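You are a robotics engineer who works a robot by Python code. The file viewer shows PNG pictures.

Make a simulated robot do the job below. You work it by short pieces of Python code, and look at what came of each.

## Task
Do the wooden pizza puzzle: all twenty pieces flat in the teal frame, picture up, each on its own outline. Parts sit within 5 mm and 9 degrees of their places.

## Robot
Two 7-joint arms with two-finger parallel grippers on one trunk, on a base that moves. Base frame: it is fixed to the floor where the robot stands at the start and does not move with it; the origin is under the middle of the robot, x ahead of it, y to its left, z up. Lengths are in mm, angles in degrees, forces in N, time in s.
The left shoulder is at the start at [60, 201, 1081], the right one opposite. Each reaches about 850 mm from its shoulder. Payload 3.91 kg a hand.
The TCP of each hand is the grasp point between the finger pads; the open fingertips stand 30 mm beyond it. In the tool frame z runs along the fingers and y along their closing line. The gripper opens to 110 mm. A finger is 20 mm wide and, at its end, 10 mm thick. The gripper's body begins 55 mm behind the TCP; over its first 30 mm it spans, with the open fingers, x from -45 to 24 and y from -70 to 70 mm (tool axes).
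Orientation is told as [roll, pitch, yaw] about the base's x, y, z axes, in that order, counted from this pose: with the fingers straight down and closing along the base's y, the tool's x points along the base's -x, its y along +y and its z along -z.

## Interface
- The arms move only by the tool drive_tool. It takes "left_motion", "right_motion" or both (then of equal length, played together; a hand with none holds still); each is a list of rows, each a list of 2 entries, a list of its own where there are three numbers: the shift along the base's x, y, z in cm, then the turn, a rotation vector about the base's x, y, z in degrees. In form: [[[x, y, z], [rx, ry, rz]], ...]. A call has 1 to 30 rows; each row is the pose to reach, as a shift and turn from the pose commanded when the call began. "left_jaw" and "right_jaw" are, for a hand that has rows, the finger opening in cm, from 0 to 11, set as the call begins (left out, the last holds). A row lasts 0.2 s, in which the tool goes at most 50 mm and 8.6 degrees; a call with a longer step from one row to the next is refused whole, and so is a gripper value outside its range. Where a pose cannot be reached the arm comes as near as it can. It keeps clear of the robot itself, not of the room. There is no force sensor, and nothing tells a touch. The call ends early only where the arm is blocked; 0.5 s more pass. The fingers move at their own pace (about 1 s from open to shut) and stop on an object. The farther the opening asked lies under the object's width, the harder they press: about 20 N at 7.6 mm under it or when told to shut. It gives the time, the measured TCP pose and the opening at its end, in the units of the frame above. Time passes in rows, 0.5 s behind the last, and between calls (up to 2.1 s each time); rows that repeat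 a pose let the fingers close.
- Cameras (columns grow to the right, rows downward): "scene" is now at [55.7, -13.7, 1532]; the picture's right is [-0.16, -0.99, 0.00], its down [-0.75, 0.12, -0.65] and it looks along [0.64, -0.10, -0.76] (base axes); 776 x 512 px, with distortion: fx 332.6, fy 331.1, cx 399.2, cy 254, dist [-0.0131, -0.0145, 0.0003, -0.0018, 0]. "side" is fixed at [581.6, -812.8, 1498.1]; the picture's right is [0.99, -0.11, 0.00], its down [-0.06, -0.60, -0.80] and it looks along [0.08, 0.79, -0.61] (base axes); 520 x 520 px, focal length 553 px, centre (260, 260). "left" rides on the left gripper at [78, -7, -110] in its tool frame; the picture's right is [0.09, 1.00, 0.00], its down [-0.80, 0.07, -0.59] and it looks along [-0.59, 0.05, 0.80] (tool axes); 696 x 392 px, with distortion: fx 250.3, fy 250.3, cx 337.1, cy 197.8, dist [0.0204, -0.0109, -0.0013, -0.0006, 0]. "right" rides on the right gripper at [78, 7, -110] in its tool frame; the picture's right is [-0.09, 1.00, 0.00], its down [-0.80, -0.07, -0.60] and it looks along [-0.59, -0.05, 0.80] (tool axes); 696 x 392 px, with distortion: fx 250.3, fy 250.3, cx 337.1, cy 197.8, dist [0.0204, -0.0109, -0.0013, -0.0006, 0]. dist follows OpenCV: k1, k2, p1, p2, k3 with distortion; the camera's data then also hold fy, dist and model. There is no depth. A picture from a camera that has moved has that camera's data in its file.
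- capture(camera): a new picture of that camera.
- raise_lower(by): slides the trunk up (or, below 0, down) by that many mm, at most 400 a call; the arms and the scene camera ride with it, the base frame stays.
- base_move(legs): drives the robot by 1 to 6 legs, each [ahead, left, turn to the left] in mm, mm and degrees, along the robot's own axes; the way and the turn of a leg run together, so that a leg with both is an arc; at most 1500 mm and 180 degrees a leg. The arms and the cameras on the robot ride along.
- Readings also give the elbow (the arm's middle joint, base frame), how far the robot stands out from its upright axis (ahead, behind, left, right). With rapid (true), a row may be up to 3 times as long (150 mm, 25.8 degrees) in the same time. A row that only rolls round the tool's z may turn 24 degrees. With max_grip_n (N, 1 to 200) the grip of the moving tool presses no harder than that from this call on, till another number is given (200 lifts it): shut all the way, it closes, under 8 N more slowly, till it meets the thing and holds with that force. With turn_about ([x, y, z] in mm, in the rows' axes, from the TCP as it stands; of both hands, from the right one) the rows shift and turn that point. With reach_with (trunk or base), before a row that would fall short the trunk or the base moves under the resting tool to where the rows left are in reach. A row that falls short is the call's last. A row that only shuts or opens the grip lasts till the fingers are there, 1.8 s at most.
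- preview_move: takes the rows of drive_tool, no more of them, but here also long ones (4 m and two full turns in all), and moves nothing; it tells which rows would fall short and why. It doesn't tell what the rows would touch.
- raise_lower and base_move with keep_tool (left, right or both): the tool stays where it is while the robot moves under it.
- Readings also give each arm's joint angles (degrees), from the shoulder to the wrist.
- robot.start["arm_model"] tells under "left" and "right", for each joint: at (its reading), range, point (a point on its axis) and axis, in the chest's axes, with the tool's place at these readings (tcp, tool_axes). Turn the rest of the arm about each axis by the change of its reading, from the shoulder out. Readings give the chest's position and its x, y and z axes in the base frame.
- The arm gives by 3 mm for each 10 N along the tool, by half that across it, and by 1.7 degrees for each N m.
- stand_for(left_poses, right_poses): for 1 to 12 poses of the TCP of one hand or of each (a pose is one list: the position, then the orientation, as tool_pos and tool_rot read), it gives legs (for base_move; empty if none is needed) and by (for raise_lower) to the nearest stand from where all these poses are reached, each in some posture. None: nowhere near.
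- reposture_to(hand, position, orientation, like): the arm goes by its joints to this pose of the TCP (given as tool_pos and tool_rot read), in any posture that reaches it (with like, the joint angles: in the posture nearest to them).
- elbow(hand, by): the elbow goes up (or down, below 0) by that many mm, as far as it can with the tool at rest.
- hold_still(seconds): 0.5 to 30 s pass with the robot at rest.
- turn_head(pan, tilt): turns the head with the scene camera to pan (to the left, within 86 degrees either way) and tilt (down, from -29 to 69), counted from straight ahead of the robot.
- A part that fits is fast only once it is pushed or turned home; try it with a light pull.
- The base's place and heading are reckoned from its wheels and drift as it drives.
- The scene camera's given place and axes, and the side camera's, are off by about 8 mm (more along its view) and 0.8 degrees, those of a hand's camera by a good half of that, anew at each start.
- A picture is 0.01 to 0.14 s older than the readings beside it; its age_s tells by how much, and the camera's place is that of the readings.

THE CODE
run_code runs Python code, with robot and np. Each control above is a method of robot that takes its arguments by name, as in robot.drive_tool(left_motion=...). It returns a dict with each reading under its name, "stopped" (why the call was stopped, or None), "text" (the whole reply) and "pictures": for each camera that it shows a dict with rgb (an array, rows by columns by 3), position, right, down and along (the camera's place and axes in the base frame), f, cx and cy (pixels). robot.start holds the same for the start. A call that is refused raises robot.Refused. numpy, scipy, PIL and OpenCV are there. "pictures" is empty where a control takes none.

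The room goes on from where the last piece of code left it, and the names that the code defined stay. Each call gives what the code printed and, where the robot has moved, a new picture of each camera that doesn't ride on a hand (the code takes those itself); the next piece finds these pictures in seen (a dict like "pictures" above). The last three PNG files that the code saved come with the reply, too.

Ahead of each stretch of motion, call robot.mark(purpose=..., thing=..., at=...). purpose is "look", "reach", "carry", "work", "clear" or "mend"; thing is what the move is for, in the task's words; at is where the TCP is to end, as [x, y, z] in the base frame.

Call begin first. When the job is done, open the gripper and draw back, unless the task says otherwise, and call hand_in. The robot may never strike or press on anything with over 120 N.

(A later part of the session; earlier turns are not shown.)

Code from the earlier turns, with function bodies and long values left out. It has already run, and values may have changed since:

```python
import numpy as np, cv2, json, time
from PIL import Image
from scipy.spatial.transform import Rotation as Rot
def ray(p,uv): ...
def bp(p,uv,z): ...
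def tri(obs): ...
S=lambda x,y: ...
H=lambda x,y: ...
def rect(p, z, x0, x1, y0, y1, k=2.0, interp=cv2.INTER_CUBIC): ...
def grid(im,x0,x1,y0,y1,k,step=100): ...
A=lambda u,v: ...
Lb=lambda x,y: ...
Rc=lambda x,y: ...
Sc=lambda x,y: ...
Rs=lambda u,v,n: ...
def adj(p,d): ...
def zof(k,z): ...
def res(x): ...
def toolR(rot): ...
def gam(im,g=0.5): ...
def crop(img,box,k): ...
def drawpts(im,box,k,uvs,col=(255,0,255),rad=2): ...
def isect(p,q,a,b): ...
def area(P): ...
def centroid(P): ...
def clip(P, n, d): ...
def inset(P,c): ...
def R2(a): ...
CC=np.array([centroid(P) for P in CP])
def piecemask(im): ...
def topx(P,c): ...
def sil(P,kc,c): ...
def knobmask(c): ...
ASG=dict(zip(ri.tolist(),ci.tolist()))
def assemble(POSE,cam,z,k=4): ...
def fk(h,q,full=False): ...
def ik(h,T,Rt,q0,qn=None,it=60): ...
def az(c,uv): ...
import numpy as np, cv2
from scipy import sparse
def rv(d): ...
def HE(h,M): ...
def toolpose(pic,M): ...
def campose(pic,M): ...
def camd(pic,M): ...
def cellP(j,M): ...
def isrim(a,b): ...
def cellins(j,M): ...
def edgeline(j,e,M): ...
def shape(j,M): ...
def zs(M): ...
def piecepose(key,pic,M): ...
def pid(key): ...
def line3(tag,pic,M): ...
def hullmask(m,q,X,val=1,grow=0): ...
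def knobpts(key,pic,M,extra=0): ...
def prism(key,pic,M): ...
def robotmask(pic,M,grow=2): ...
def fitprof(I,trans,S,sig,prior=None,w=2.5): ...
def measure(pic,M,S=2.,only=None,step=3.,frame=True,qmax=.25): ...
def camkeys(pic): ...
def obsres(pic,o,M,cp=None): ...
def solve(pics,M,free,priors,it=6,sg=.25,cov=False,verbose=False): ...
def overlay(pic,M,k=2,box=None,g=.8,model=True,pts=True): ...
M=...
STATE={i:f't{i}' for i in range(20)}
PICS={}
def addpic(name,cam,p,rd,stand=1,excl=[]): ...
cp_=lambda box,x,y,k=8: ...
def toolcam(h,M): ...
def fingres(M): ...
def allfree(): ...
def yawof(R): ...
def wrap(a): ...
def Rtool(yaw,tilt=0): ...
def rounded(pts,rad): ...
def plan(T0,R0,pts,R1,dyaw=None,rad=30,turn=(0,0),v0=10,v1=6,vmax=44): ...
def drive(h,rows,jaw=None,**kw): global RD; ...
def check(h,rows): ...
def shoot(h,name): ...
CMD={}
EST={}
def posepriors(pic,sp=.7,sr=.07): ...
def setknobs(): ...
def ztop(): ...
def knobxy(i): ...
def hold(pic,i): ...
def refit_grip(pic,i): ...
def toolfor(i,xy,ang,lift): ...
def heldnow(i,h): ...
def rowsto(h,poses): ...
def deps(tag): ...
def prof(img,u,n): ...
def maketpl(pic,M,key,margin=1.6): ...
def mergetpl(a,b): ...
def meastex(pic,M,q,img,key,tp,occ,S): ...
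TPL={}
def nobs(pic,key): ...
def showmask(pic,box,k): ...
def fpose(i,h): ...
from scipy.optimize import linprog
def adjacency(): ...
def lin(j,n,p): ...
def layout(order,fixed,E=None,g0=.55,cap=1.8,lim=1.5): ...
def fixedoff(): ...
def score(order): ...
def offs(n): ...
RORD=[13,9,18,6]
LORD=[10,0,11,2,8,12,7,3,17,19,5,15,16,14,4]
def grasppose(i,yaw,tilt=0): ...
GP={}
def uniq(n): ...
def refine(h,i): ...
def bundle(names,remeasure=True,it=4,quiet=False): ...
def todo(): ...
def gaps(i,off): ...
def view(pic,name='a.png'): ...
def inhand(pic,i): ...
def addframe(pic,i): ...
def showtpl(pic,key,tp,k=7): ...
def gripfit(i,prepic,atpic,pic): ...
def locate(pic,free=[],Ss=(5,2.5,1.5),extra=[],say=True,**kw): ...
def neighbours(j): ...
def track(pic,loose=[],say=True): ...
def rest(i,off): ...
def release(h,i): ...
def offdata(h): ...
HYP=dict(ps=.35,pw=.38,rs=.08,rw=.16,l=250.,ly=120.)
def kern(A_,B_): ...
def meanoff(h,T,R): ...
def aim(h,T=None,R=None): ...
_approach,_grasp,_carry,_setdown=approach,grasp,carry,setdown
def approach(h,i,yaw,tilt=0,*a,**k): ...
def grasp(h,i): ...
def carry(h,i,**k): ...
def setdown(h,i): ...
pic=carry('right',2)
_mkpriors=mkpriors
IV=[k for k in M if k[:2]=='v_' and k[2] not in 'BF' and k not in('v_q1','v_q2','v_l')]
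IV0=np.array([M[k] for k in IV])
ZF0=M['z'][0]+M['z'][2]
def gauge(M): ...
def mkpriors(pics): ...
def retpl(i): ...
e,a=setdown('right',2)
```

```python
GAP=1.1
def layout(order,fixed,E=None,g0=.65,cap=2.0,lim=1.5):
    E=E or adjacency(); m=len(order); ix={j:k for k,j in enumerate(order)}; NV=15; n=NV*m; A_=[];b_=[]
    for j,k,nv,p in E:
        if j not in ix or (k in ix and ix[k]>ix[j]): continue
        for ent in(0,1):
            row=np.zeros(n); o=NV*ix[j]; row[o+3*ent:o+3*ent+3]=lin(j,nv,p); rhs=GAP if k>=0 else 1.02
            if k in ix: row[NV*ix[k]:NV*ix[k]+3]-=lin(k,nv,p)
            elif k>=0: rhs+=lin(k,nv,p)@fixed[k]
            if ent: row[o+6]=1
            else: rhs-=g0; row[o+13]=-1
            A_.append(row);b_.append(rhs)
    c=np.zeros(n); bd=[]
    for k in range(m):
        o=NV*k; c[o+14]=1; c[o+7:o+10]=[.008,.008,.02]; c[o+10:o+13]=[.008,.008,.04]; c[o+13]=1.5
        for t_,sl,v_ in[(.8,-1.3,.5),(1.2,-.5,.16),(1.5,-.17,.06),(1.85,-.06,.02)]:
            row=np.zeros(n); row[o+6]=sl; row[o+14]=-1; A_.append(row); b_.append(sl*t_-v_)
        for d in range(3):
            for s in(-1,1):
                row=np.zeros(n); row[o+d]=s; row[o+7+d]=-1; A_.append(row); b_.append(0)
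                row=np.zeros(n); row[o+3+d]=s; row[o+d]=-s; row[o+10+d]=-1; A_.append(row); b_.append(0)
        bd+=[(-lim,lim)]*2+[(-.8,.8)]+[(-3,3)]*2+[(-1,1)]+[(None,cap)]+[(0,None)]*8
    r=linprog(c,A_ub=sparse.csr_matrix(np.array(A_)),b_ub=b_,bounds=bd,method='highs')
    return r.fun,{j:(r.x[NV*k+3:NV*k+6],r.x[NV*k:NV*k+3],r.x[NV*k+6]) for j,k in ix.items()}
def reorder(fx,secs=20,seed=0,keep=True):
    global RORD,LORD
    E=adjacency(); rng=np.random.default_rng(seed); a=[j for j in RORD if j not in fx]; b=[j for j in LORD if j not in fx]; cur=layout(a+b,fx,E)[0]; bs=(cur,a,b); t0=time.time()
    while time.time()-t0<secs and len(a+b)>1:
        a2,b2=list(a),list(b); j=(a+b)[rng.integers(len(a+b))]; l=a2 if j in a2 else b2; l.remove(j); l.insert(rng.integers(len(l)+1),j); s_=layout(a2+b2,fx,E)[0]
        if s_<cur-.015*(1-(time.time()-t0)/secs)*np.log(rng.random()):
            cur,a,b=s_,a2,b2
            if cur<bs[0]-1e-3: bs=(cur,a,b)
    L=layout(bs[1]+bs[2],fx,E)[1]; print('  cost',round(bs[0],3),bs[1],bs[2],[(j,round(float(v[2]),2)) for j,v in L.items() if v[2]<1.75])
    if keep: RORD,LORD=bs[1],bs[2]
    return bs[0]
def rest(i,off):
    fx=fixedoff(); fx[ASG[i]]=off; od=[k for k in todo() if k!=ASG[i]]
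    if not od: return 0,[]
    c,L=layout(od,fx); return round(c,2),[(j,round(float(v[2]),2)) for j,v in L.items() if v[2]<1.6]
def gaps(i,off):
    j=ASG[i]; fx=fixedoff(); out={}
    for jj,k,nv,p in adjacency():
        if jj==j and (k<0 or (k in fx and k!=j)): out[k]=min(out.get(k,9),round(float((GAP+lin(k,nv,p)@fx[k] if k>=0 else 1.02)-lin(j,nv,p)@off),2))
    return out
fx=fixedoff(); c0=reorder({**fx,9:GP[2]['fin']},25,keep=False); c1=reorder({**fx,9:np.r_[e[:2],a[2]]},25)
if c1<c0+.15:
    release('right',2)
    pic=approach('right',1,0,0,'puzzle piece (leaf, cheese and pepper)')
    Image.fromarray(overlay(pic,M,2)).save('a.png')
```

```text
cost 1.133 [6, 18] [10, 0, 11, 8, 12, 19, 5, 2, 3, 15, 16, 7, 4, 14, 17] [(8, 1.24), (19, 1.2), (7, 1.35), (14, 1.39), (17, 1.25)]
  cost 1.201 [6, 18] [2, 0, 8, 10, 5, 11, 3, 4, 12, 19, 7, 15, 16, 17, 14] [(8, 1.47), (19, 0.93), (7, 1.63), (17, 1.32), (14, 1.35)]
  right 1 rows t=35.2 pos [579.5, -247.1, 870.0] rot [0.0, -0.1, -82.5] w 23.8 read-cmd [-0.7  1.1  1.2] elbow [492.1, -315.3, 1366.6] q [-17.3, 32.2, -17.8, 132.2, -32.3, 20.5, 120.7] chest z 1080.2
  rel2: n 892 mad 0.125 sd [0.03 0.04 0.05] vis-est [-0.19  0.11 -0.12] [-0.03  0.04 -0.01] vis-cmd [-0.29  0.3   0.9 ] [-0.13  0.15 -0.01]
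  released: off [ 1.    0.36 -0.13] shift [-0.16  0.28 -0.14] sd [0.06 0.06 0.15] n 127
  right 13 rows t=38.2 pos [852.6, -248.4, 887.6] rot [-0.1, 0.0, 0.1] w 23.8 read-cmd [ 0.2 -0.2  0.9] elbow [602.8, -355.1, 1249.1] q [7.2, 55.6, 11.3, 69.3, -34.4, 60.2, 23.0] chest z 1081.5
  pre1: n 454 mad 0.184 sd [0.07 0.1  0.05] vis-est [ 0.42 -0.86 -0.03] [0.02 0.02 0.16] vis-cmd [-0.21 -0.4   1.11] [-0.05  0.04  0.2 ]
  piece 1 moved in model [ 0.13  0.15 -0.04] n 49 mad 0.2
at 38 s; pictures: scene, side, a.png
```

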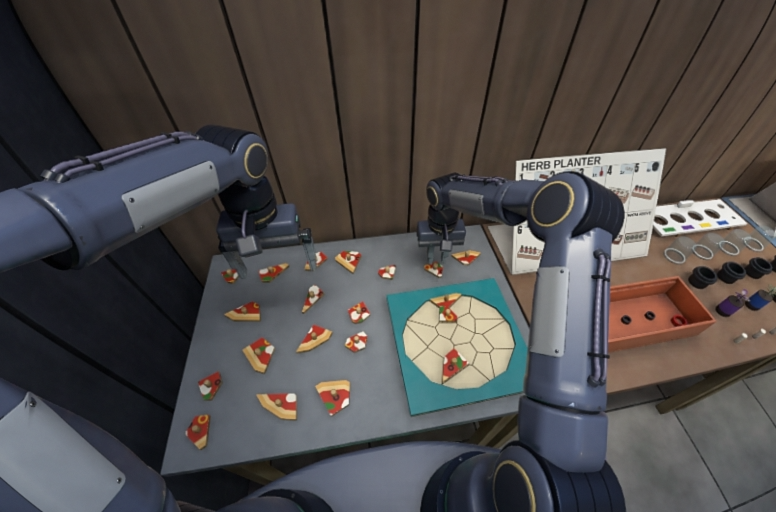

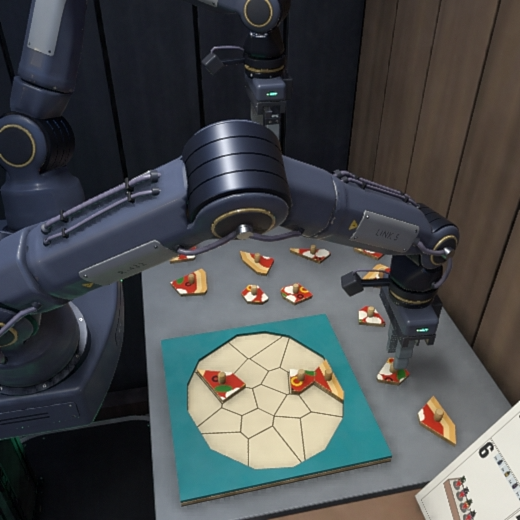

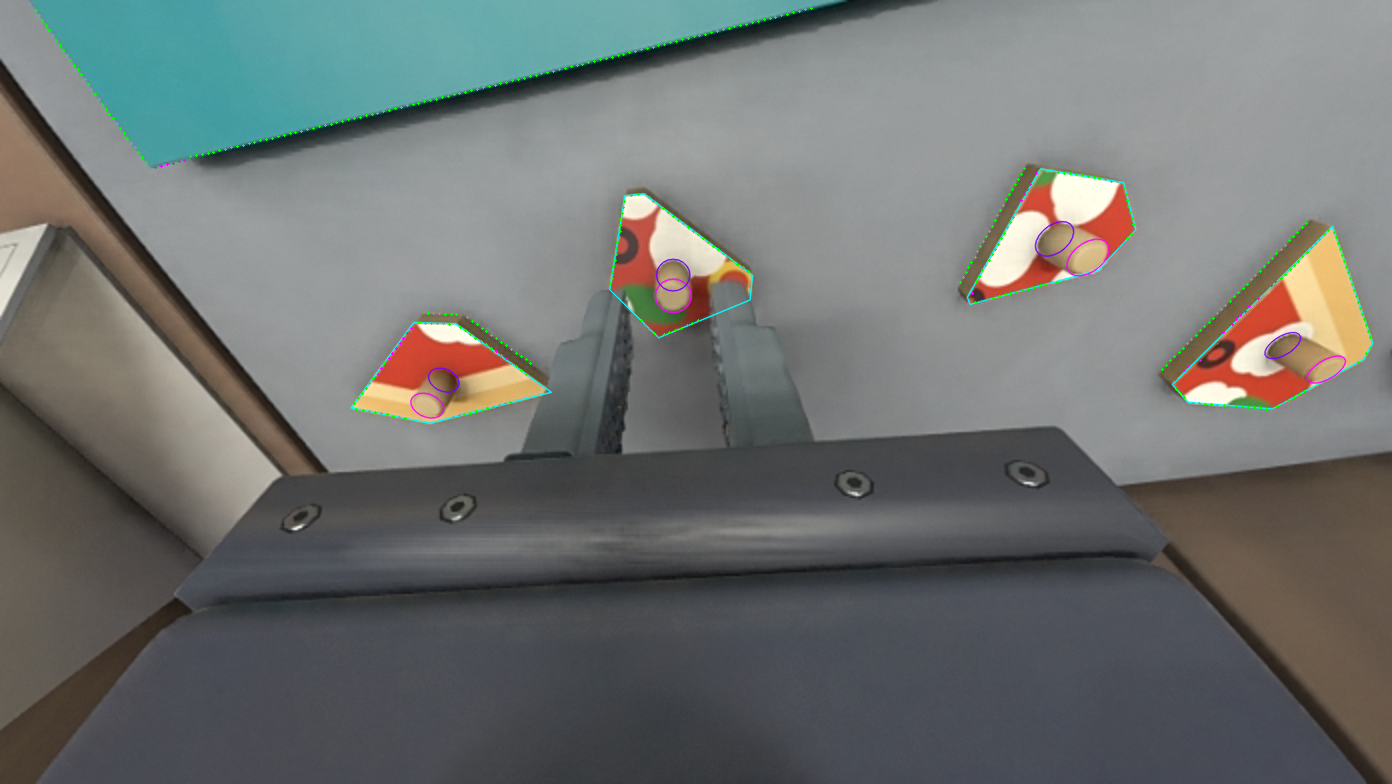

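```python
RORD=[18,6]
CH_R=rv([0,0,5.25]); CH_T=np.array([239.6,-89.,1081.])
def jac(h,q):
    T,Rt,pts,axs=fk(h,q,True); return np.vstack([CH_R@np.cross(axs,T-pts).T*np.radians(1),CH_R@axs.T])
ns,X,Y=offdata('right'); Q=np.array([PICS[n]['q'] for n in ns])
np.set_printoptions(linewidth=220,suppress=True)
for k in range(1,len(ns)):
    dq=Q[k]-Q[k-1]
    if np.abs(dq).max()<9:
        J=jac('right',Q[k]); de=Y[k]-Y[k-1]; Wt=np.diag([1/.08]*3+[1/.03]*3)
        dj=np.linalg.solve(J.T@Wt@Wt@J+np.eye(7)/.3**2,J.T@Wt@Wt@de)
        print(f'{ns[k-1]:>7}>{ns[k]:<7} dq',dq.round(1),'derr',de.round(2),'in joints',dj.round(2))
# does the forward model of the joint readings follow the seen pose or the commanded one?
F=[]
for n in ns:
    T,R=fk('right',PICS[n]['q']); F.append(np.r_[CH_R@T+CH_T-PICS[n]['cmd'][0],Rot.from_matrix(CH_R@R@PICS[n]['cmd'][1].T).as_rotvec(degrees=True)])
F=np.array(F); ks=[k for k in range(1,len(ns)) if np.abs(Q[k]-Q[k-1]).max()<9]
dF=np.array([F[k]-F[k-1] for k in ks]); dY=np.array([Y[k]-Y[k-1] for k in ks])
print('rms dY',np.sqrt((dY**2).mean(0)).round(2),'rms dF',np.sqrt((dF**2).mean(0)).round(2),'rms diff',np.sqrt(((dF-dY)**2).mean(0)).round(2))
```

```text
pre19>at19    dq [-0.5  7.7 -3.  -0.3 -2.  -7.3  1.5] derr [-0.87 -0.49  0.01 -0.19  0.3   0.24] in joints [ 0.22 -0.    0.26 -0.04  0.07  0.39 -0.31]
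 pre19b>at19b   dq [ 0.1  4.1 -1.6 -0.1 -1.3 -4.2  0.5] derr [-0.04  0.08 -0.74 -0.22 -0.1   0.23] in joints [-0.25  0.19 -0.17 -0.04 -0.2  -0.03  0.1 ]
  at19b>grip19  dq [ 0.4 -0.2  0.1  0.3  0.1 -0.4 -0.3] derr [-0.27 -0.5   0.63  0.45 -0.   -0.01] in joints [ 0.38 -0.31  0.18  0.28  0.05 -0.35 -0.27]
  hov19>set19   dq [ 1.   1.5  0.7  0.4 -2.1 -0.9  0.5] derr [-0.46  0.19 -0.06  0.03  0.1   0.09] in joints [ 0.03  0.01  0.05  0.02  0.06  0.07 -0.11]
  set19>set19b  dq [-0.5  0.2 -0.4 -0.4  0.1  0.4  1.1] derr [ 0.37  0.48  0.28 -0.37  0.06 -0.05] in joints [-0.37  0.09 -0.17 -0.16 -0.15  0.31  0.33]
 set19b>rel19   dq [ 0.   0.  -0.1  0.   0.  -0.1  0. ] derr [-0.15 -0.19 -0.85  0.01  0.06 -0.  ] in joints [ 0.05  0.1  -0.03 -0.01 -0.02 -0.05 -0.02]
   pre3>at3     dq [ 1.1  2.7  0.9 -0.8 -1.9 -1.8  0.6] derr [ 0.31 -0.19  0.81 -0.   -0.27  0.18] in joints [ 0.   -0.2  -0.02  0.29 -0.11 -0.3  -0.05]
    at3>grip3   dq [ 0.   0.1  0.1 -0.2  0.1  0.2  0. ] derr [ 0.15  0.76  0.04 -0.05  0.07 -0.01] in joints [-0.09  0.14  0.   -0.26  0.02  0.2  -0.  ]
   hov3>set3    dq [ 0.5  2.  -0.2 -0.7 -0.1 -1.5  0.2] derr [ 1.13 -0.52 -0.2   0.14  0.11 -0.19] in joints [ 0.34  0.05  0.17 -0.31  0.24  0.18 -0.25]
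   set3>rel3    dq [-0.4 -0.1 -0.3  0.4 -0.3 -0.5  0.5] derr [-0.26  0.16  0.2  -0.08 -0.42 -0.04] in joints [-0.39 -0.07 -0.33  0.33 -0.29 -0.49  0.5 ]
   pre2>at2     dq [ 0.7  2.6 -0.5 -0.7 -0.1 -2.3 -0.1] derr [ 1.13 -0.29 -0.28 -0.15 -0.08  0.18] in joints [-0.06  0.24 -0.05 -0.46 -0.1   0.13 -0.26]
    at2>grip2   dq [ 0.2  0.   0.3  0.   0.2  0.  -0.3] derr [ 0.28 -0.01  0.19  0.52  0.04  0.01] in joints [ 0.23 -0.01  0.28 -0.1   0.26 -0.01 -0.29]
   hov2>set2    dq [-0.1  2.5 -0.9 -0.1 -0.6 -2.4  0.7] derr [ 0.82  0.66  0.67 -0.03  0.06 -0.  ] in joints [-0.   -0.04  0.19 -0.21  0.17  0.35 -0.05]
   set2>rel2    dq [0.  0.  0.  0.  0.1 0.1 0. ] derr [-0.19  0.11 -0.12 -0.03  0.04 -0.01] in joints [-0.04  0.04 -0.01  0.    0.01  0.02  0.05]
rms dY [0.58 0.4  0.47 0.23 0.17 0.13] rms dF [0.73 0.5  0.71 0.21 0.2  0.13] rms diff [0.38 0.35 0.61 0.07 0.07 0.07]
at 38 s; pictures: none, as the robot has not moved
```

```python
grasp('right',1); refine('right',1)
pic=carry('right',1); addframe(pic,1); track(pic,[9]); view(pic)
Image.fromarray(np.vstack([overlay(GP[1][n],M,6,(235,95,445,205),g=.7) for n in('at','grip')])).save('b.png')
```

```text
right 3 rows t=39.2 pos [851.3, -247.8, 861.0] rot [-0.1, -0.1, 0.0] w 23.8 read-cmd [-1.2  0.2  1.3] elbow [608.7, -357.0, 1237.3] q [7.7, 58.1, 10.3, 69.5, -35.0, 57.0, 23.5] chest z 1081.5
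  at1: n 436 mad 0.233 sd [0.04 0.09 0.05] vis-est [-0.1  -1.47 -0.28] [ 0.03 -0.08  0.01] vis-cmd [-0.69 -1.12  0.86] [ 0.04 -0.01  0.06]
  knob in tool [-0.07  1.47 22.72] n 55 good 54
  right 1 rows t=40.0 pos [851.4, -247.9, 861.2] rot [0.0, -0.1, 0.0] w 11.0 read-cmd [-1.1  0.1  1.5] elbow [608.7, -357.0, 1237.3] q [7.7, 58.1, 10.3, 69.4, -34.9, 57.1, 23.4] chest z 1081.5
  table pose change [ 0.05 -0.2   0.  ] sd [0.1  0.14 0.17] z [819.42   7.81   9.23  14.92] ins [0.61 0.98] he [-7.14 -0.36  2.37 -0.28  0.03 -0.3 ]
  grip1: n 487 mad 0.114 sd [0.04 0.1  0.05] vis-est [ 0.01 -0.18  0.4 ] [ 0.02  0.01 -0.01] vis-cmd [-0.67 -1.3   1.25] [0.05 0.   0.05]
  held [ 0.9  -0.49 33.68  0.01 -0.   -0.07] change [-0.04 -1.41 -0.01  0.01 -0.   -0.07] sd [0.07 0.08 0.11 0.2  0.2  0.28] n 96
  template 121 65 knob in tool [-0.15  0.03 33.69]
  entry [ 0.74 -1.01 -0.  ] final [ 0.74  0.45 -0.  ] play 2.0
  right 11 rows t=42.6 pos [606.4, -282.2, 880.5] rot [0.1, -0.3, -13.3] w 11.0 read-cmd [-1.4  1.6  0.2] elbow [483.0, -385.8, 1355.3] q [6.0, 27.9, 2.0, 127.6, -44.7, 30.5, 54.4] chest z 1082.2
  hov1: n 1045 mad 0.132 sd [0.03 0.03 0.03] vis-est [-0.79  1.61  0.27] [-0.05 -0.15  0.08] vis-cmd [-1.42  1.71  1.41] [-0.02 -0.1   0.08]
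  in hand change [-0.02 -0.02  0.   -0.    0.    0.08] sd [0.11 0.15 0.1  0.2  0.2  0.52] n 28 kept | off its place [ 0.04  0.57 11.56] [-0.05 -0.15  0.08]
  grip1: n 486 mad 0.113 sd [0.04 0.1  0.05] vis-est [ 0.01 -0.19  0.37] [ 0.02  0.01 -0.01] vis-cmd [-0.68 -1.31  1.22] [ 0.05 -0.    0.05]
  held [ 0.89 -0.49 33.68  0.01 -0.   -0.07] change [-0.04 -1.41 -0.01  0.01 -0.   -0.07] sd [0.07 0.08 0.11 0.2  0.2  0.28] n 96
  template 121 65 knob in tool [-0.16  0.03 33.68]
  hov1: n 1044 mad 0.105 sd [0.03 0.03 0.03] vis-est [-0.78  1.62  0.22] [-0.05 -0.16  0.08] vis-cmd [-1.41  1.72  1.36] [-0.03 -0.11  0.08]
  in hand change [-0.02 -0.02  0.   -0.    0.    0.08] sd [0.11 0.15 0.1  0.2  0.2  0.52] n 28 kept | off its place [ 0.07  0.58 11.52] [-0.05 -0.15  0.06]
at 43 s; pictures: scene, side, a.png, b.png
```

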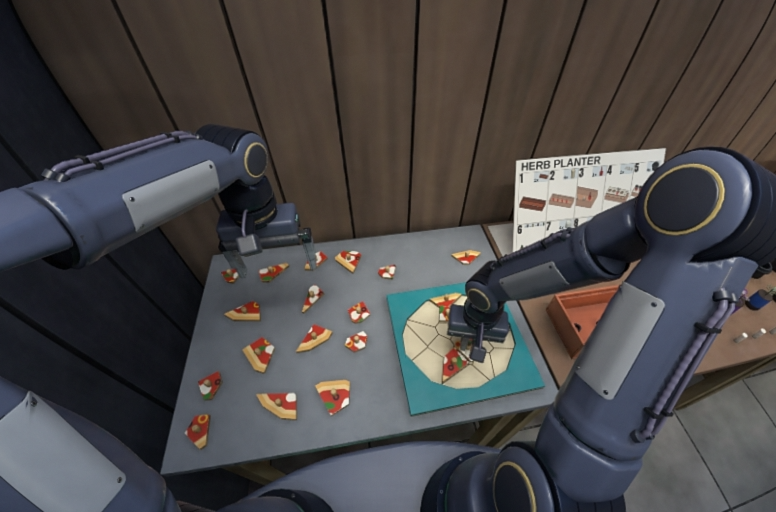

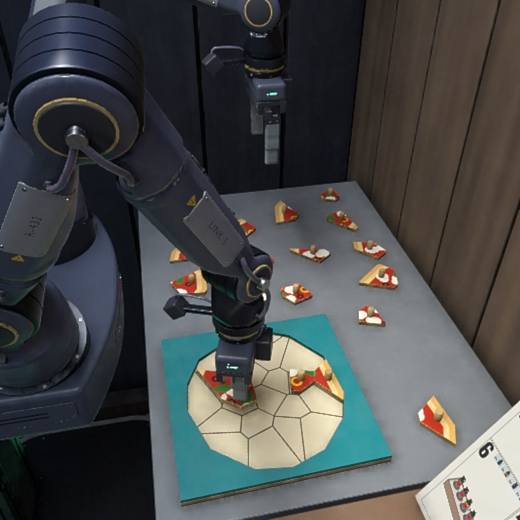

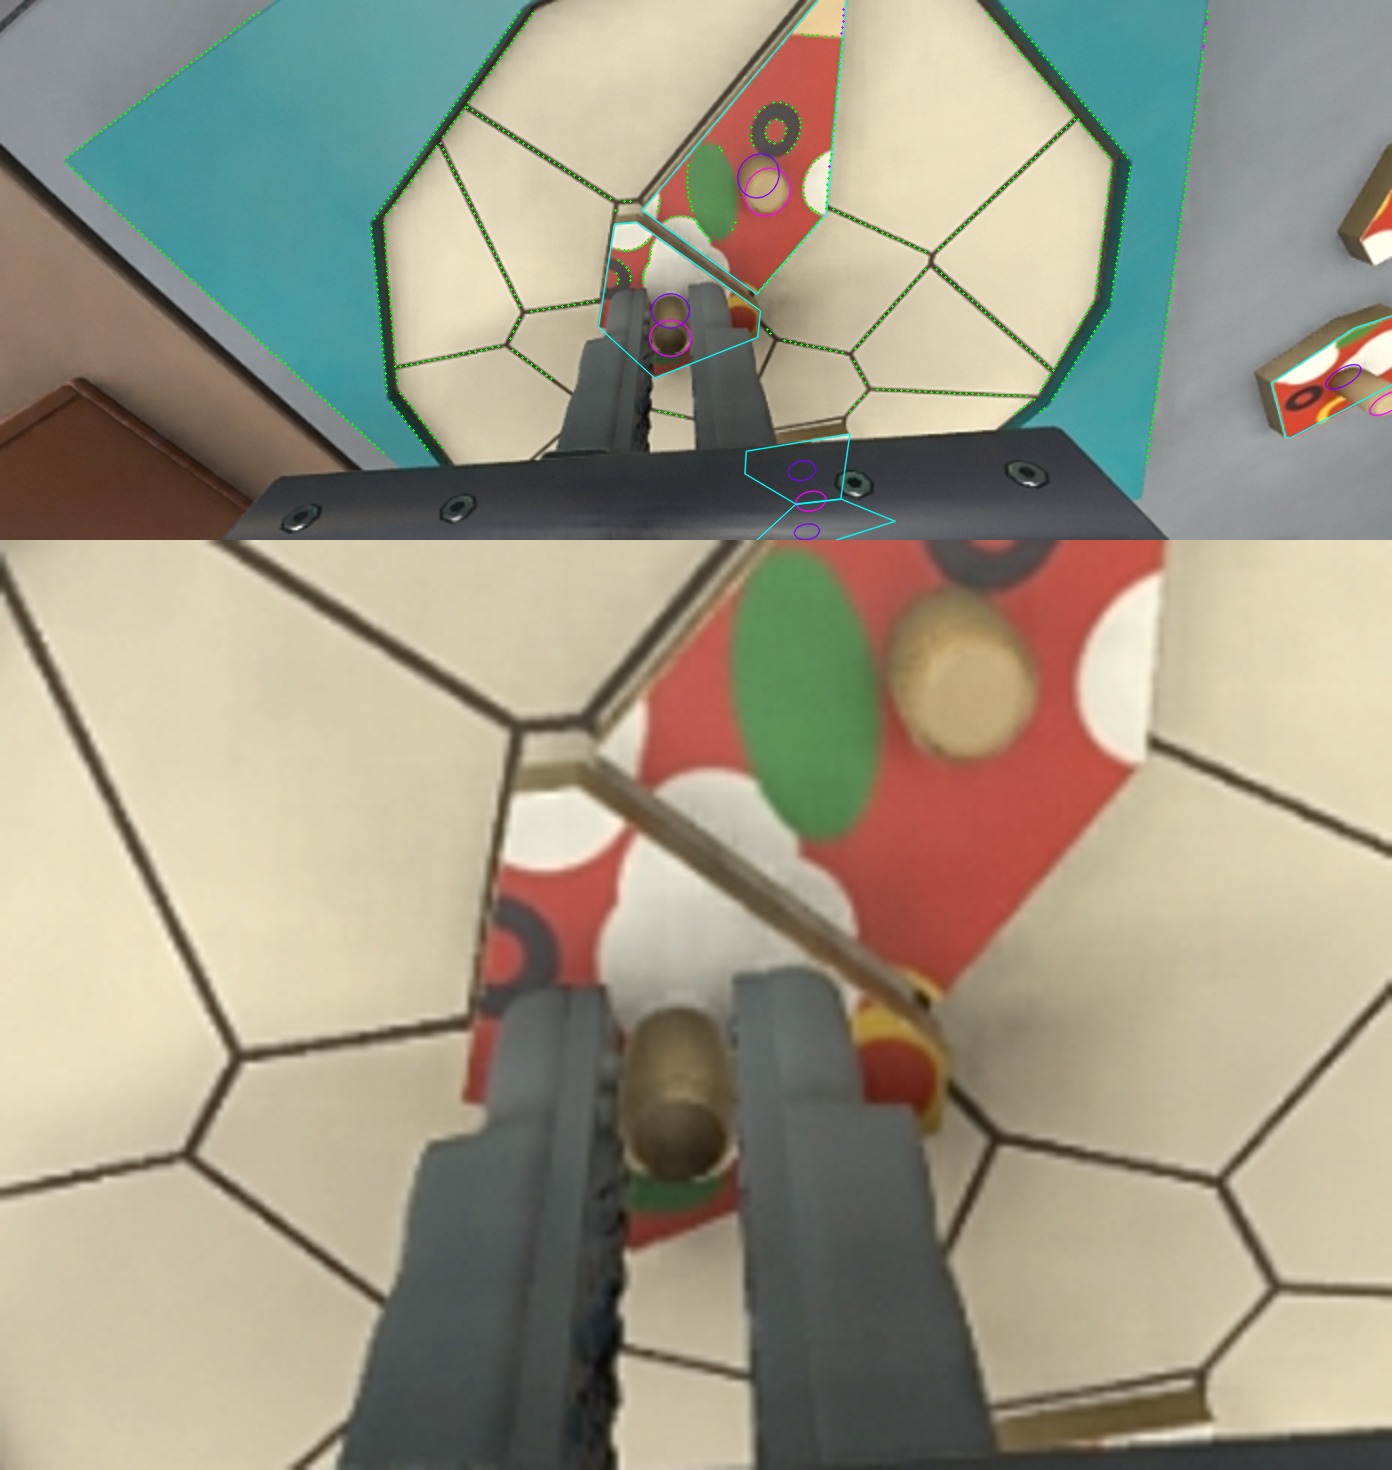

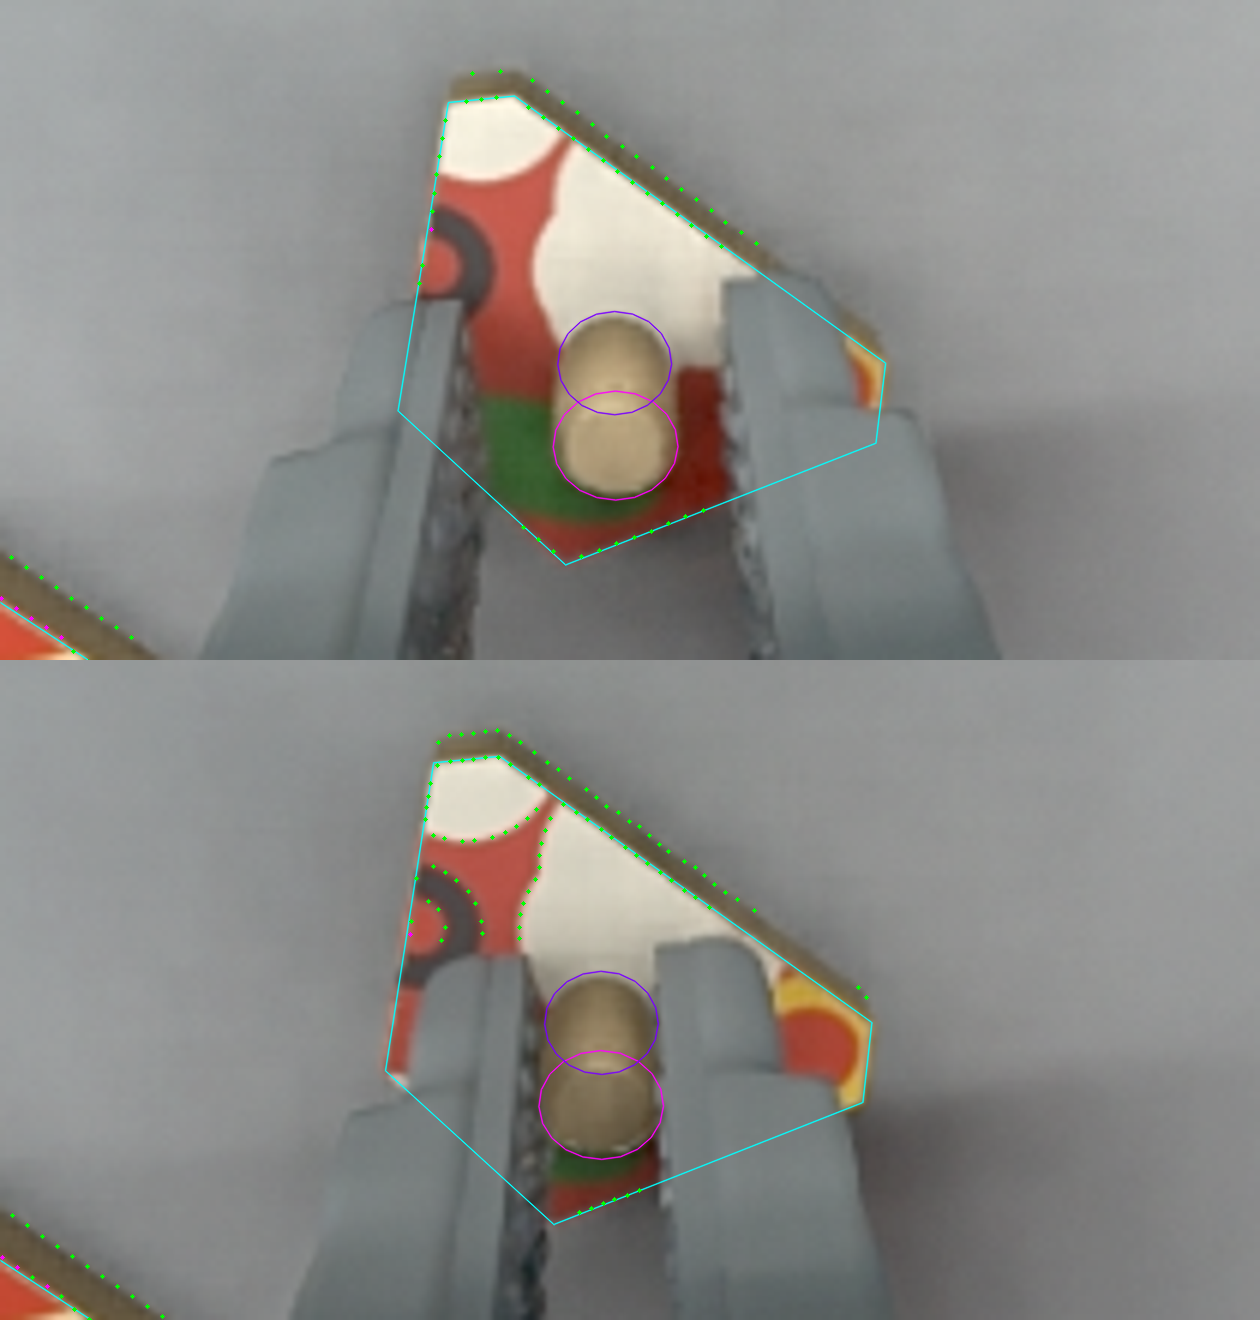

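```python
def hyst(h,show=True):
    ns,X,Y=offdata(h); Q=np.array([PICS[n]['q'] for n in ns]); rows_=[];ys=[];nm=[]
    for k in range(1,len(ns)):
        dq=Q[k]-Q[k-1]
        if .6<np.abs(dq).max()<9:
            J=jac(h,Q[k]); rows_.append(np.hstack([J*np.tanh(dq/.4),np.eye(6)])); ys.append(Y[k]); nm.append(ns[k])
    Wt=np.array([1/.4]*3+[1/.15]*3); A_=np.vstack([r*Wt[:,None] for r in rows_]); b_=np.concatenate([y*Wt for y in ys]); reg=np.diag([1/.2]*7+[.01]*6)
    x=np.linalg.solve(A_.T@A_+reg@reg,A_.T@b_); sd=np.sqrt(np.diag(np.linalg.inv(A_.T@A_+reg@reg))); res_=np.array([y-r@x for r,y in zip(rows_,ys)])
    print('b',x[:7].round(3),'sd',sd[:7].round(3),'const',x[7:].round(2)); print('std before',np.std(ys,0).round(2),'after',res_.std(0).round(2))
    if show:
        for n,y,r in zip(nm,ys,res_): print(n,(y-x[7:]).round(2),r.round(2))
hyst('right')
ns,X,Y=offdata('right'); print(Y.std(0).round(2)); 
for k,n in enumerate(ns): print(n,Y[k].round(2),PICS[n]['q'])
```

```text
b [ 0.054  0.013  0.053  0.003  0.011  0.023 -0.04 ] sd [0.025 0.047 0.025 0.027 0.081 0.054 0.113] const [-0.67  0.42  1.37 -0.02  0.06  0.05]
std before [0.48 0.6  0.26 0.18 0.14 0.12] after [0.53 0.5  0.23 0.17 0.14 0.12]
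at19 [-0.27 -0.46  0.45 -0.    0.07  0.1 ] [-0.39 -0.41  0.49  0.02  0.1   0.05]
at19b [-0.78  0.38 -0.37 -0.27 -0.22  0.05] [-0.98  0.72 -0.22 -0.25 -0.2   0.05]
set19 [ 0.   -0.09 -0.35  0.3   0.08 -0.02] [-0.02 -0.14 -0.26  0.26  0.09 -0.05]
set19b [ 0.38  0.39 -0.06 -0.07  0.14 -0.07] [ 0.44  0.37 -0.03 -0.04  0.12 -0.13]
at3 [-0.43 -0.04  0.04  0.08 -0.2   0.26] [-0.49  0.1   0.24  0.04 -0.21  0.25]
set3 [ 0.17 -0.73 -0.16  0.18  0.19 -0.19] [ 0.14 -0.31  0.03  0.19  0.18 -0.16]
at2 [ 0.87 -0.11 -0.33 -0.3  -0.01 -0.03] [ 0.83  0.64  0.05 -0.26 -0.02  0.04]
set2 [ 0.57 -0.23 -0.35 -0.08  0.05 -0.05] [ 0.52 -0.03 -0.27 -0.06  0.06 -0.07]
at1 [-0.08 -1.68 -0.43  0.05 -0.11 -0.01] [-0.04 -0.93 -0.03  0.1  -0.12  0.02]
[0.56 0.65 0.36 0.15 0.13 0.12]
pre19 [-0.08  0.48  1.79  0.15 -0.18 -0.09] [-38.1, 38.5, -4.5, 124.9, -27.6, 30.8, 110.1]
at19 [-0.94 -0.04  1.82 -0.02  0.13  0.16] [-38.6, 46.2, -7.5, 124.6, -29.6, 23.5, 111.6]
pre19b [-1.41  0.73  1.73 -0.08 -0.06 -0.12] [-30.3, 42.8, -4.7, 116.9, -28.6, 32.6, 102.8]
at19b [-1.45  0.8   1.   -0.29 -0.15  0.1 ] [-30.2, 46.9, -6.3, 116.8, -29.9, 28.4, 103.3]
grip19 [-1.68  0.26  1.58  0.17 -0.15  0.1 ] [-29.8, 46.7, -6.2, 117.1, -29.8, 28.0, 103.0]
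hov19 [-0.3   0.14  1.2   0.22  0.03 -0.05] [13.0, 43.2, 15.7, 97.9, -42.9, 48.2, -11.7]
set19 [-0.67  0.33  1.02  0.28  0.14  0.03] [14.0, 44.7, 16.4, 98.3, -45.0, 47.3, -11.2]
set19b [-0.29  0.81  1.31 -0.09  0.2  -0.02] [13.5, 44.9, 16.0, 97.9, -44.9, 47.7, -10.1]
rel19 [-0.45  0.63  0.46 -0.08  0.26 -0.02] [13.5, 44.9, 15.9, 97.9, -44.9, 47.6, -10.1]
pre3 [-1.42  0.56  0.6   0.07  0.12  0.14] [-6.4, 70.4, 8.9, 46.4, -34.6, 60.4, 23.8]
at3 [-1.1   0.38  1.41  0.06 -0.14  0.32] [-5.3, 73.1, 9.8, 45.6, -36.5, 58.6, 24.4]
grip3 [-1.08  1.22  1.43  0.   -0.07  0.32] [-5.3, 73.2, 9.9, 45.4, -36.4, 58.8, 24.4]
hov3 [-1.66  0.29  1.46  0.03  0.15  0.07] [-19.2, 41.2, -18.6, 108.8, -30.8, 37.0, 112.9]
set3 [-0.5  -0.31  1.21  0.16  0.25 -0.14] [-18.7, 43.2, -18.8, 108.1, -30.9, 35.5, 113.1]
rel3 [-0.76 -0.15  1.42  0.08 -0.17 -0.18] [-19.1, 43.1, -19.1, 108.5, -31.2, 35.0, 113.6]
pre2 [-0.93  0.6   1.31 -0.17  0.13 -0.15] [1.8, 72.2, 12.2, 36.7, -33.2, 75.0, 2.1]
at2 [ 0.21  0.32  1.04 -0.32  0.05  0.03] [2.5, 74.8, 11.7, 36.0, -33.3, 72.7, 2.0]
grip2 [0.35 0.39 1.26 0.19 0.09 0.05] [2.7, 74.8, 12.0, 36.0, -33.1, 72.7, 1.7]
hov2 [-0.91 -0.43  0.41 -0.05  0.05  0.02] [-17.2, 29.7, -16.9, 132.3, -31.8, 22.8, 120.0]
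set2 [-0.1   0.19  1.02 -0.1   0.11 -0.  ] [-17.3, 32.2, -17.8, 132.2, -32.4, 20.4, 120.7]
rel2 [-0.29  0.3   0.9  -0.13  0.15 -0.01] [-17.3, 32.2, -17.8, 132.2, -32.3, 20.5, 120.7]
pre1 [-0.28 -0.49  1.22 -0.07 -0.    0.17] [7.2, 55.6, 11.3, 69.3, -34.4, 60.2, 23.0]
at1 [-0.74 -1.26  0.94  0.04 -0.04  0.05] [7.7, 58.1, 10.3, 69.5, -35.0, 57.0, 23.5]
grip1 [-0.68 -1.31  1.22  0.05 -0.    0.05] [7.7, 58.1, 10.3, 69.4, -34.9, 57.1, 23.4]
hov1 [-1.44  1.68  1.35 -0.02 -0.13  0.09] [6.0, 27.9, 2.0, 127.6, -44.7, 30.5, 54.4]
at 43 s; pictures: none, as the robot has not moved
```

```python
HYP=dict(ps=.25,pq=.42,pw=.36,rs=.05,rq=.06,rw=.13,l=250.,ly=120.)
def kern(A_,B_,l):
    d=((A_[:,None,:3]-B_[None,:,:3])**2).sum(-1)/l**2+(2*np.sin(np.radians(A_[:,None,3]-B_[None,:,3])/2)/np.radians(HYP['ly']*l/250))**2; return np.exp(-d/2)
def meanoff(h,T,R):
    ns,X,Y=offdata(h)
    if not ns: return np.zeros(6)
    x=np.r_[T,yawof(R)][None]; out=[]
    for d in range(6):
        c,s_,q_,w=(2,HYP['ps'],HYP['pq'],HYP['pw']) if d<3 else (.3,HYP['rs'],HYP['rq'],HYP['rw'])
        if d==2: q_=.15
        Kf=lambda A_,B_:c*c+s_*s_*kern(A_,B_,HYP['l'])+q_*q_*kern(A_,B_,35.)
        out.append(Kf(x,X)[0]@np.linalg.solve(Kf(X,X)+w*w*np.eye(len(X)),Y[:,d]))
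    return np.array(out)
def replan(i):
    j=ASG[i]; od=[j]+[k for k in todo() if k!=j]; ent,fin,t=layout(od,fixedoff())[1][j]; GP[i].update(ent=ent,fin=fin,play=t); print('  entry',ent.round(2),'final',fin.round(2),'play',round(t,2))
def after(h,i):
    pic=GP[i]['set']; track(pic,neighbours(ASG[i])); e,a=heldnow(i,h); off=np.r_[e[:2],a[2]]; print('  now',e.round(2),a.round(2),'gaps',gaps(i,off),'rest',rest(i,off),'planned',rest(i,GP[i]['fin'])); view(pic); return e,a
replan(1); setdown('right',1); e,a=after('right',1)
```

```text
entry [ 0.72 -1.07 -0.  ] final [ 0.72  0.45 -0.  ] play 2.0
  mean offset [-1.17  1.12  1.22 -0.   -0.    0.03]
  right 5 rows t=44.1 pos [607.2, -282.5, 870.3] rot [0.1, -0.3, -13.3] w 11.0 read-cmd [-1.1  0.8  1.5] elbow [497.0, -384.3, 1347.6] q [5.7, 30.0, 0.5, 127.3, -46.5, 28.4, 55.7] chest z 1082.2
  set1: n 1025 mad 0.113 sd [0.02 0.03 0.02] vis-est [ 0.61 -0.86  0.26] [-0.05 -0.12  0.08] vis-cmd [-0.55  0.26  1.48] [-0.05 -0.12  0.11]
  in hand change [-0.03 -0.02 -0.   -0.    0.    0.12] sd [0.11 0.15 0.1  0.2  0.2  0.52] n 28 kept | off its place [ 1.41 -0.44  0.16] [-0.05 -0.12  0.08]
  wanted [ 0.72  0.45 -0.  ] gaps {9: 1.86}
  now [ 1.41 -0.44  0.16] [-0.05 -0.14  0.07] gaps {9: 1.86} rest (1.58, [(8, 1.54), (19, 1.01), (7, 1.36), (17, 0.82), (14, 1.22)]) planned (1.14, [(8, 1.36), (19, 0.96), (7, 1.56), (17, 1.35), (14, 1.38)])
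at 44 s; pictures: scene, side, a.png
```

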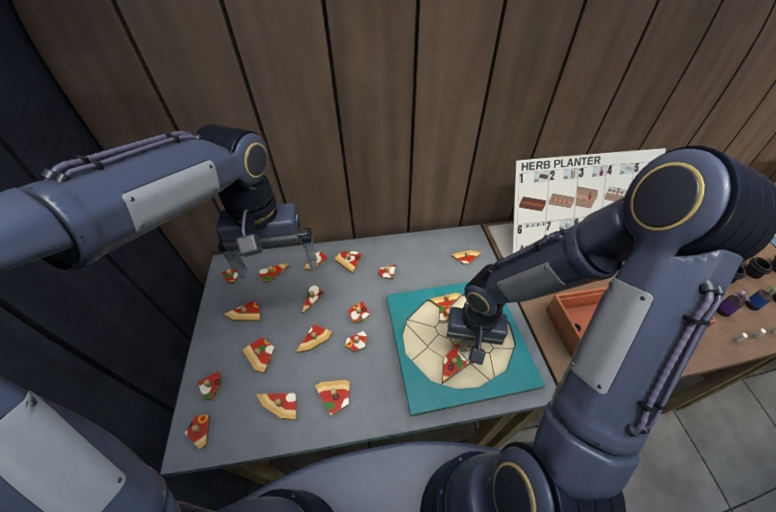

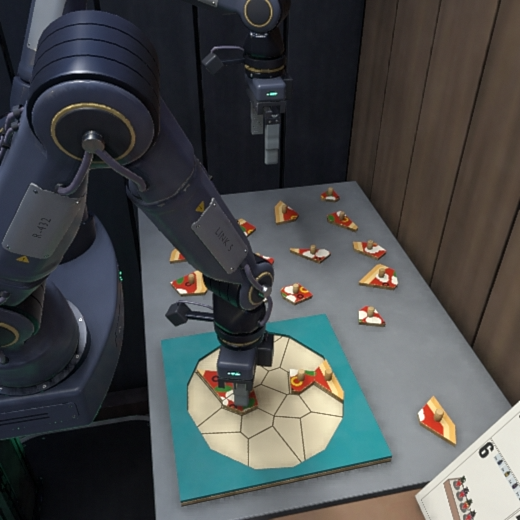

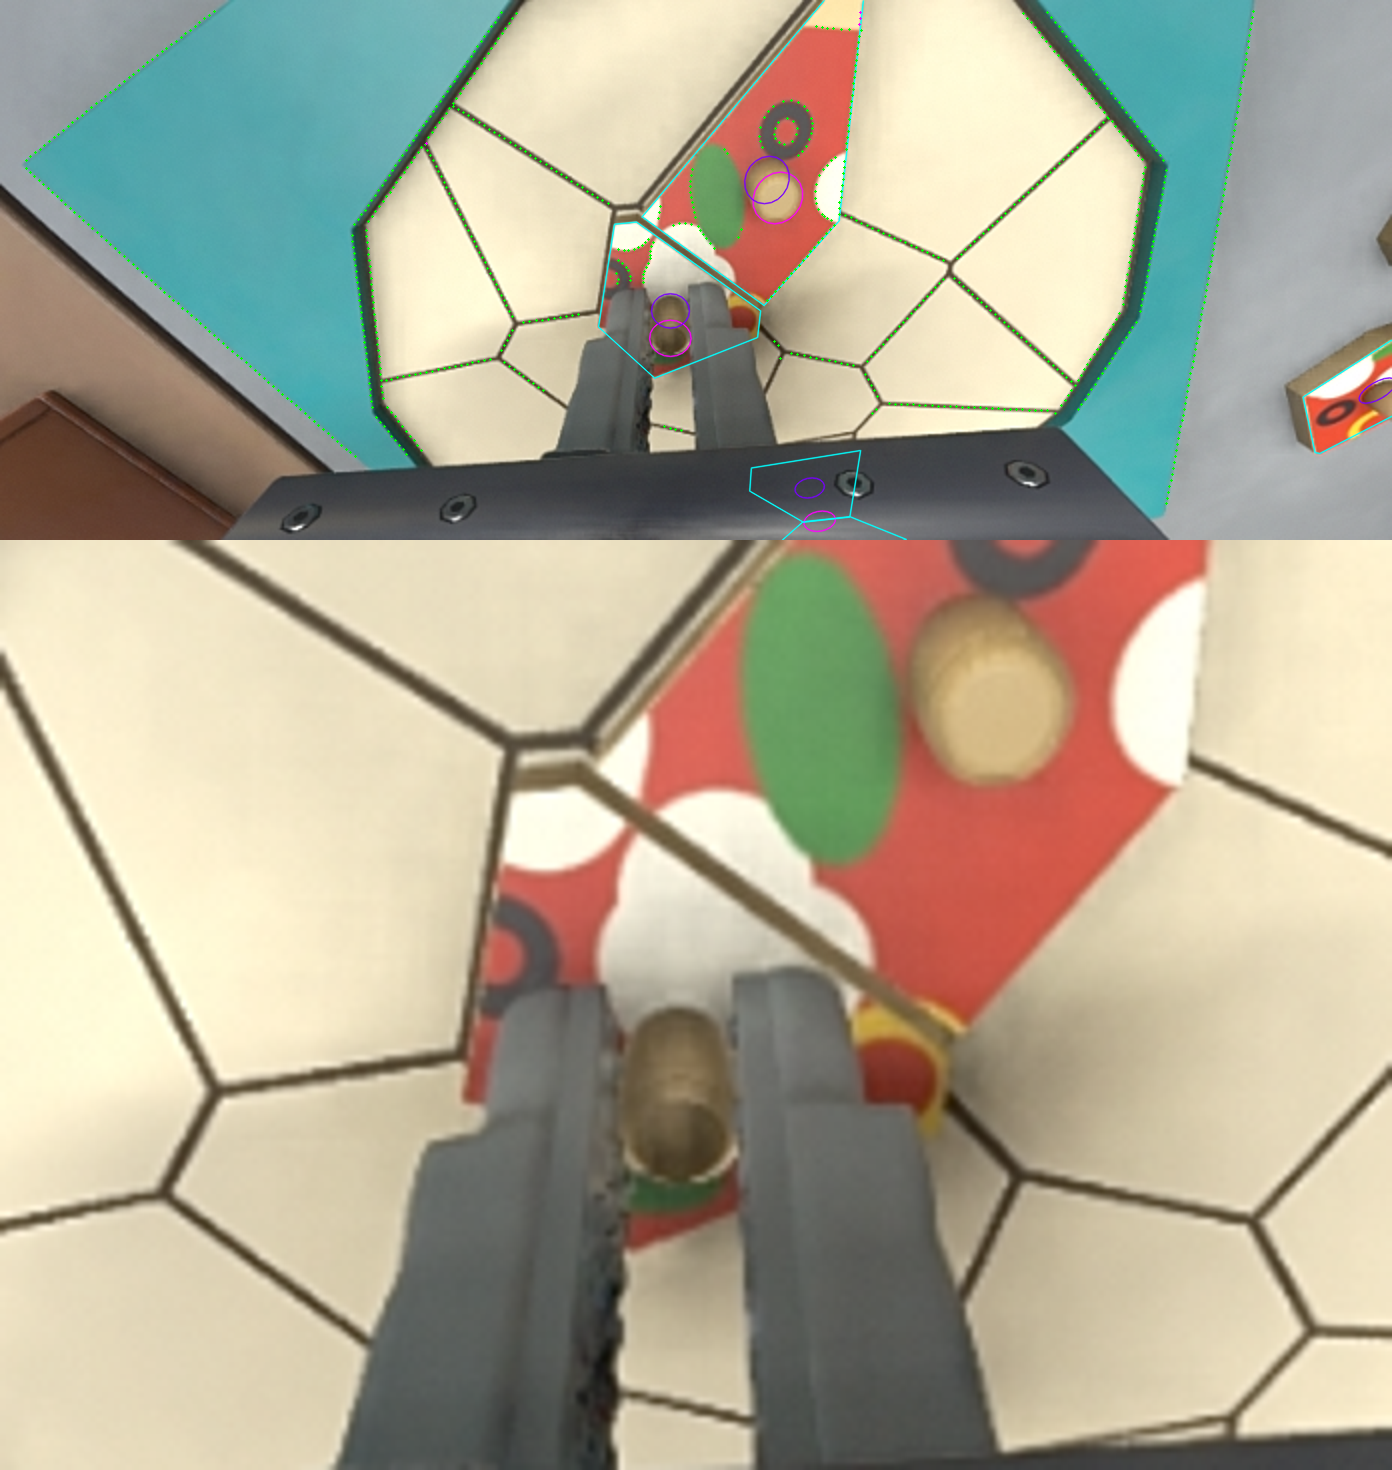

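```python
def meanoff(h,T,R):
    ns,X,Y=offdata(h)
    if not ns: return np.zeros(6)
    x=np.r_[T,yawof(R)][None]; out=[]; wn=np.array([{'set':.28,'adj':.3,'low':.3,'at':.55,'grip':.9,'rel':.7}.get(n.rstrip('b0123456789'),.8) for n in ns])
    for d in range(6):
        c,s_,w=(2,.3,wn) if d<3 else (.3,.06,np.sqrt(wn/.5)*.15)
        Kf=lambda A_,B_:c*c+s_*s_*kern(A_,B_,250.)
        out.append(Kf(x,X)[0]@np.linalg.solve(Kf(X,X)+np.diag(w*w),Y[:,d]))
    return np.array(out)
def adjust(h,i,tgt=None,lift=0.):
    j=ASG[i]; tgt=GP[i]['fin'] if tgt is None else tgt; e,a=heldnow(i,h); cur=np.r_[e[:2],a[2]]; print('  mean offset',aim(h).round(2)); at=lambda o,l:toolfor(i,CC[j]+o[:2],o[2],l)
    drive(h,rowsto(h,[at((cur+tgt)/2,lift+.1),at(tgt,lift)])); pic=shoot(h,uniq(f'adj{i}')); GP[i]['set']=pic; inhand(pic,i); return after(h,i)
e,a=adjust('right',1)
if rest(1,np.r_[e[:2],a[2]])[0]<rest(1,GP[1]['fin'])[0]+.2:
    release('right',1)
    pic=approach('right',0,20,0,'puzzle piece (crust with cheese) at the far right')
    Image.fromarray(overlay(pic,M,2)).save('b.png')
```

```text
mean offset [-0.56  0.27  1.25  0.    0.04  0.02]
  right 2 rows t=44.6 pos [607.0, -282.5, 870.6] rot [0.1, -0.3, -13.3] w 11.0 read-cmd [-0.7 -0.   1.7] elbow [492.4, -382.4, 1349.0] q [5.7, 29.9, 0.5, 127.4, -46.5, 28.5, 55.7] chest z 1082.2
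  adj1: n 1027 mad 0.112 sd [0.02 0.03 0.02] vis-est [ 0.33 -0.72  0.46] [-0.05 -0.14  0.1 ] vis-cmd [-0.22 -0.45  1.7 ] [-0.05 -0.1   0.12]
  in hand change [-0.02 -0.03 -0.   -0.    0.    0.13] sd [0.11 0.15 0.1  0.2  0.2  0.52] n 28 kept | off its place [ 1.14 -0.3   0.45] [-0.05 -0.13  0.1 ]
  now [ 1.13 -0.3   0.45] [-0.05 -0.16  0.09] gaps {9: 1.58} rest (1.38, [(8, 1.54), (19, 1.0), (7, 1.35), (17, 0.93), (14, 1.36)]) planned (1.15, [(8, 1.36), (19, 0.95), (7, 1.56), (17, 1.35), (14, 1.38)])
at 45 s; pictures: scene, side, a.png
```

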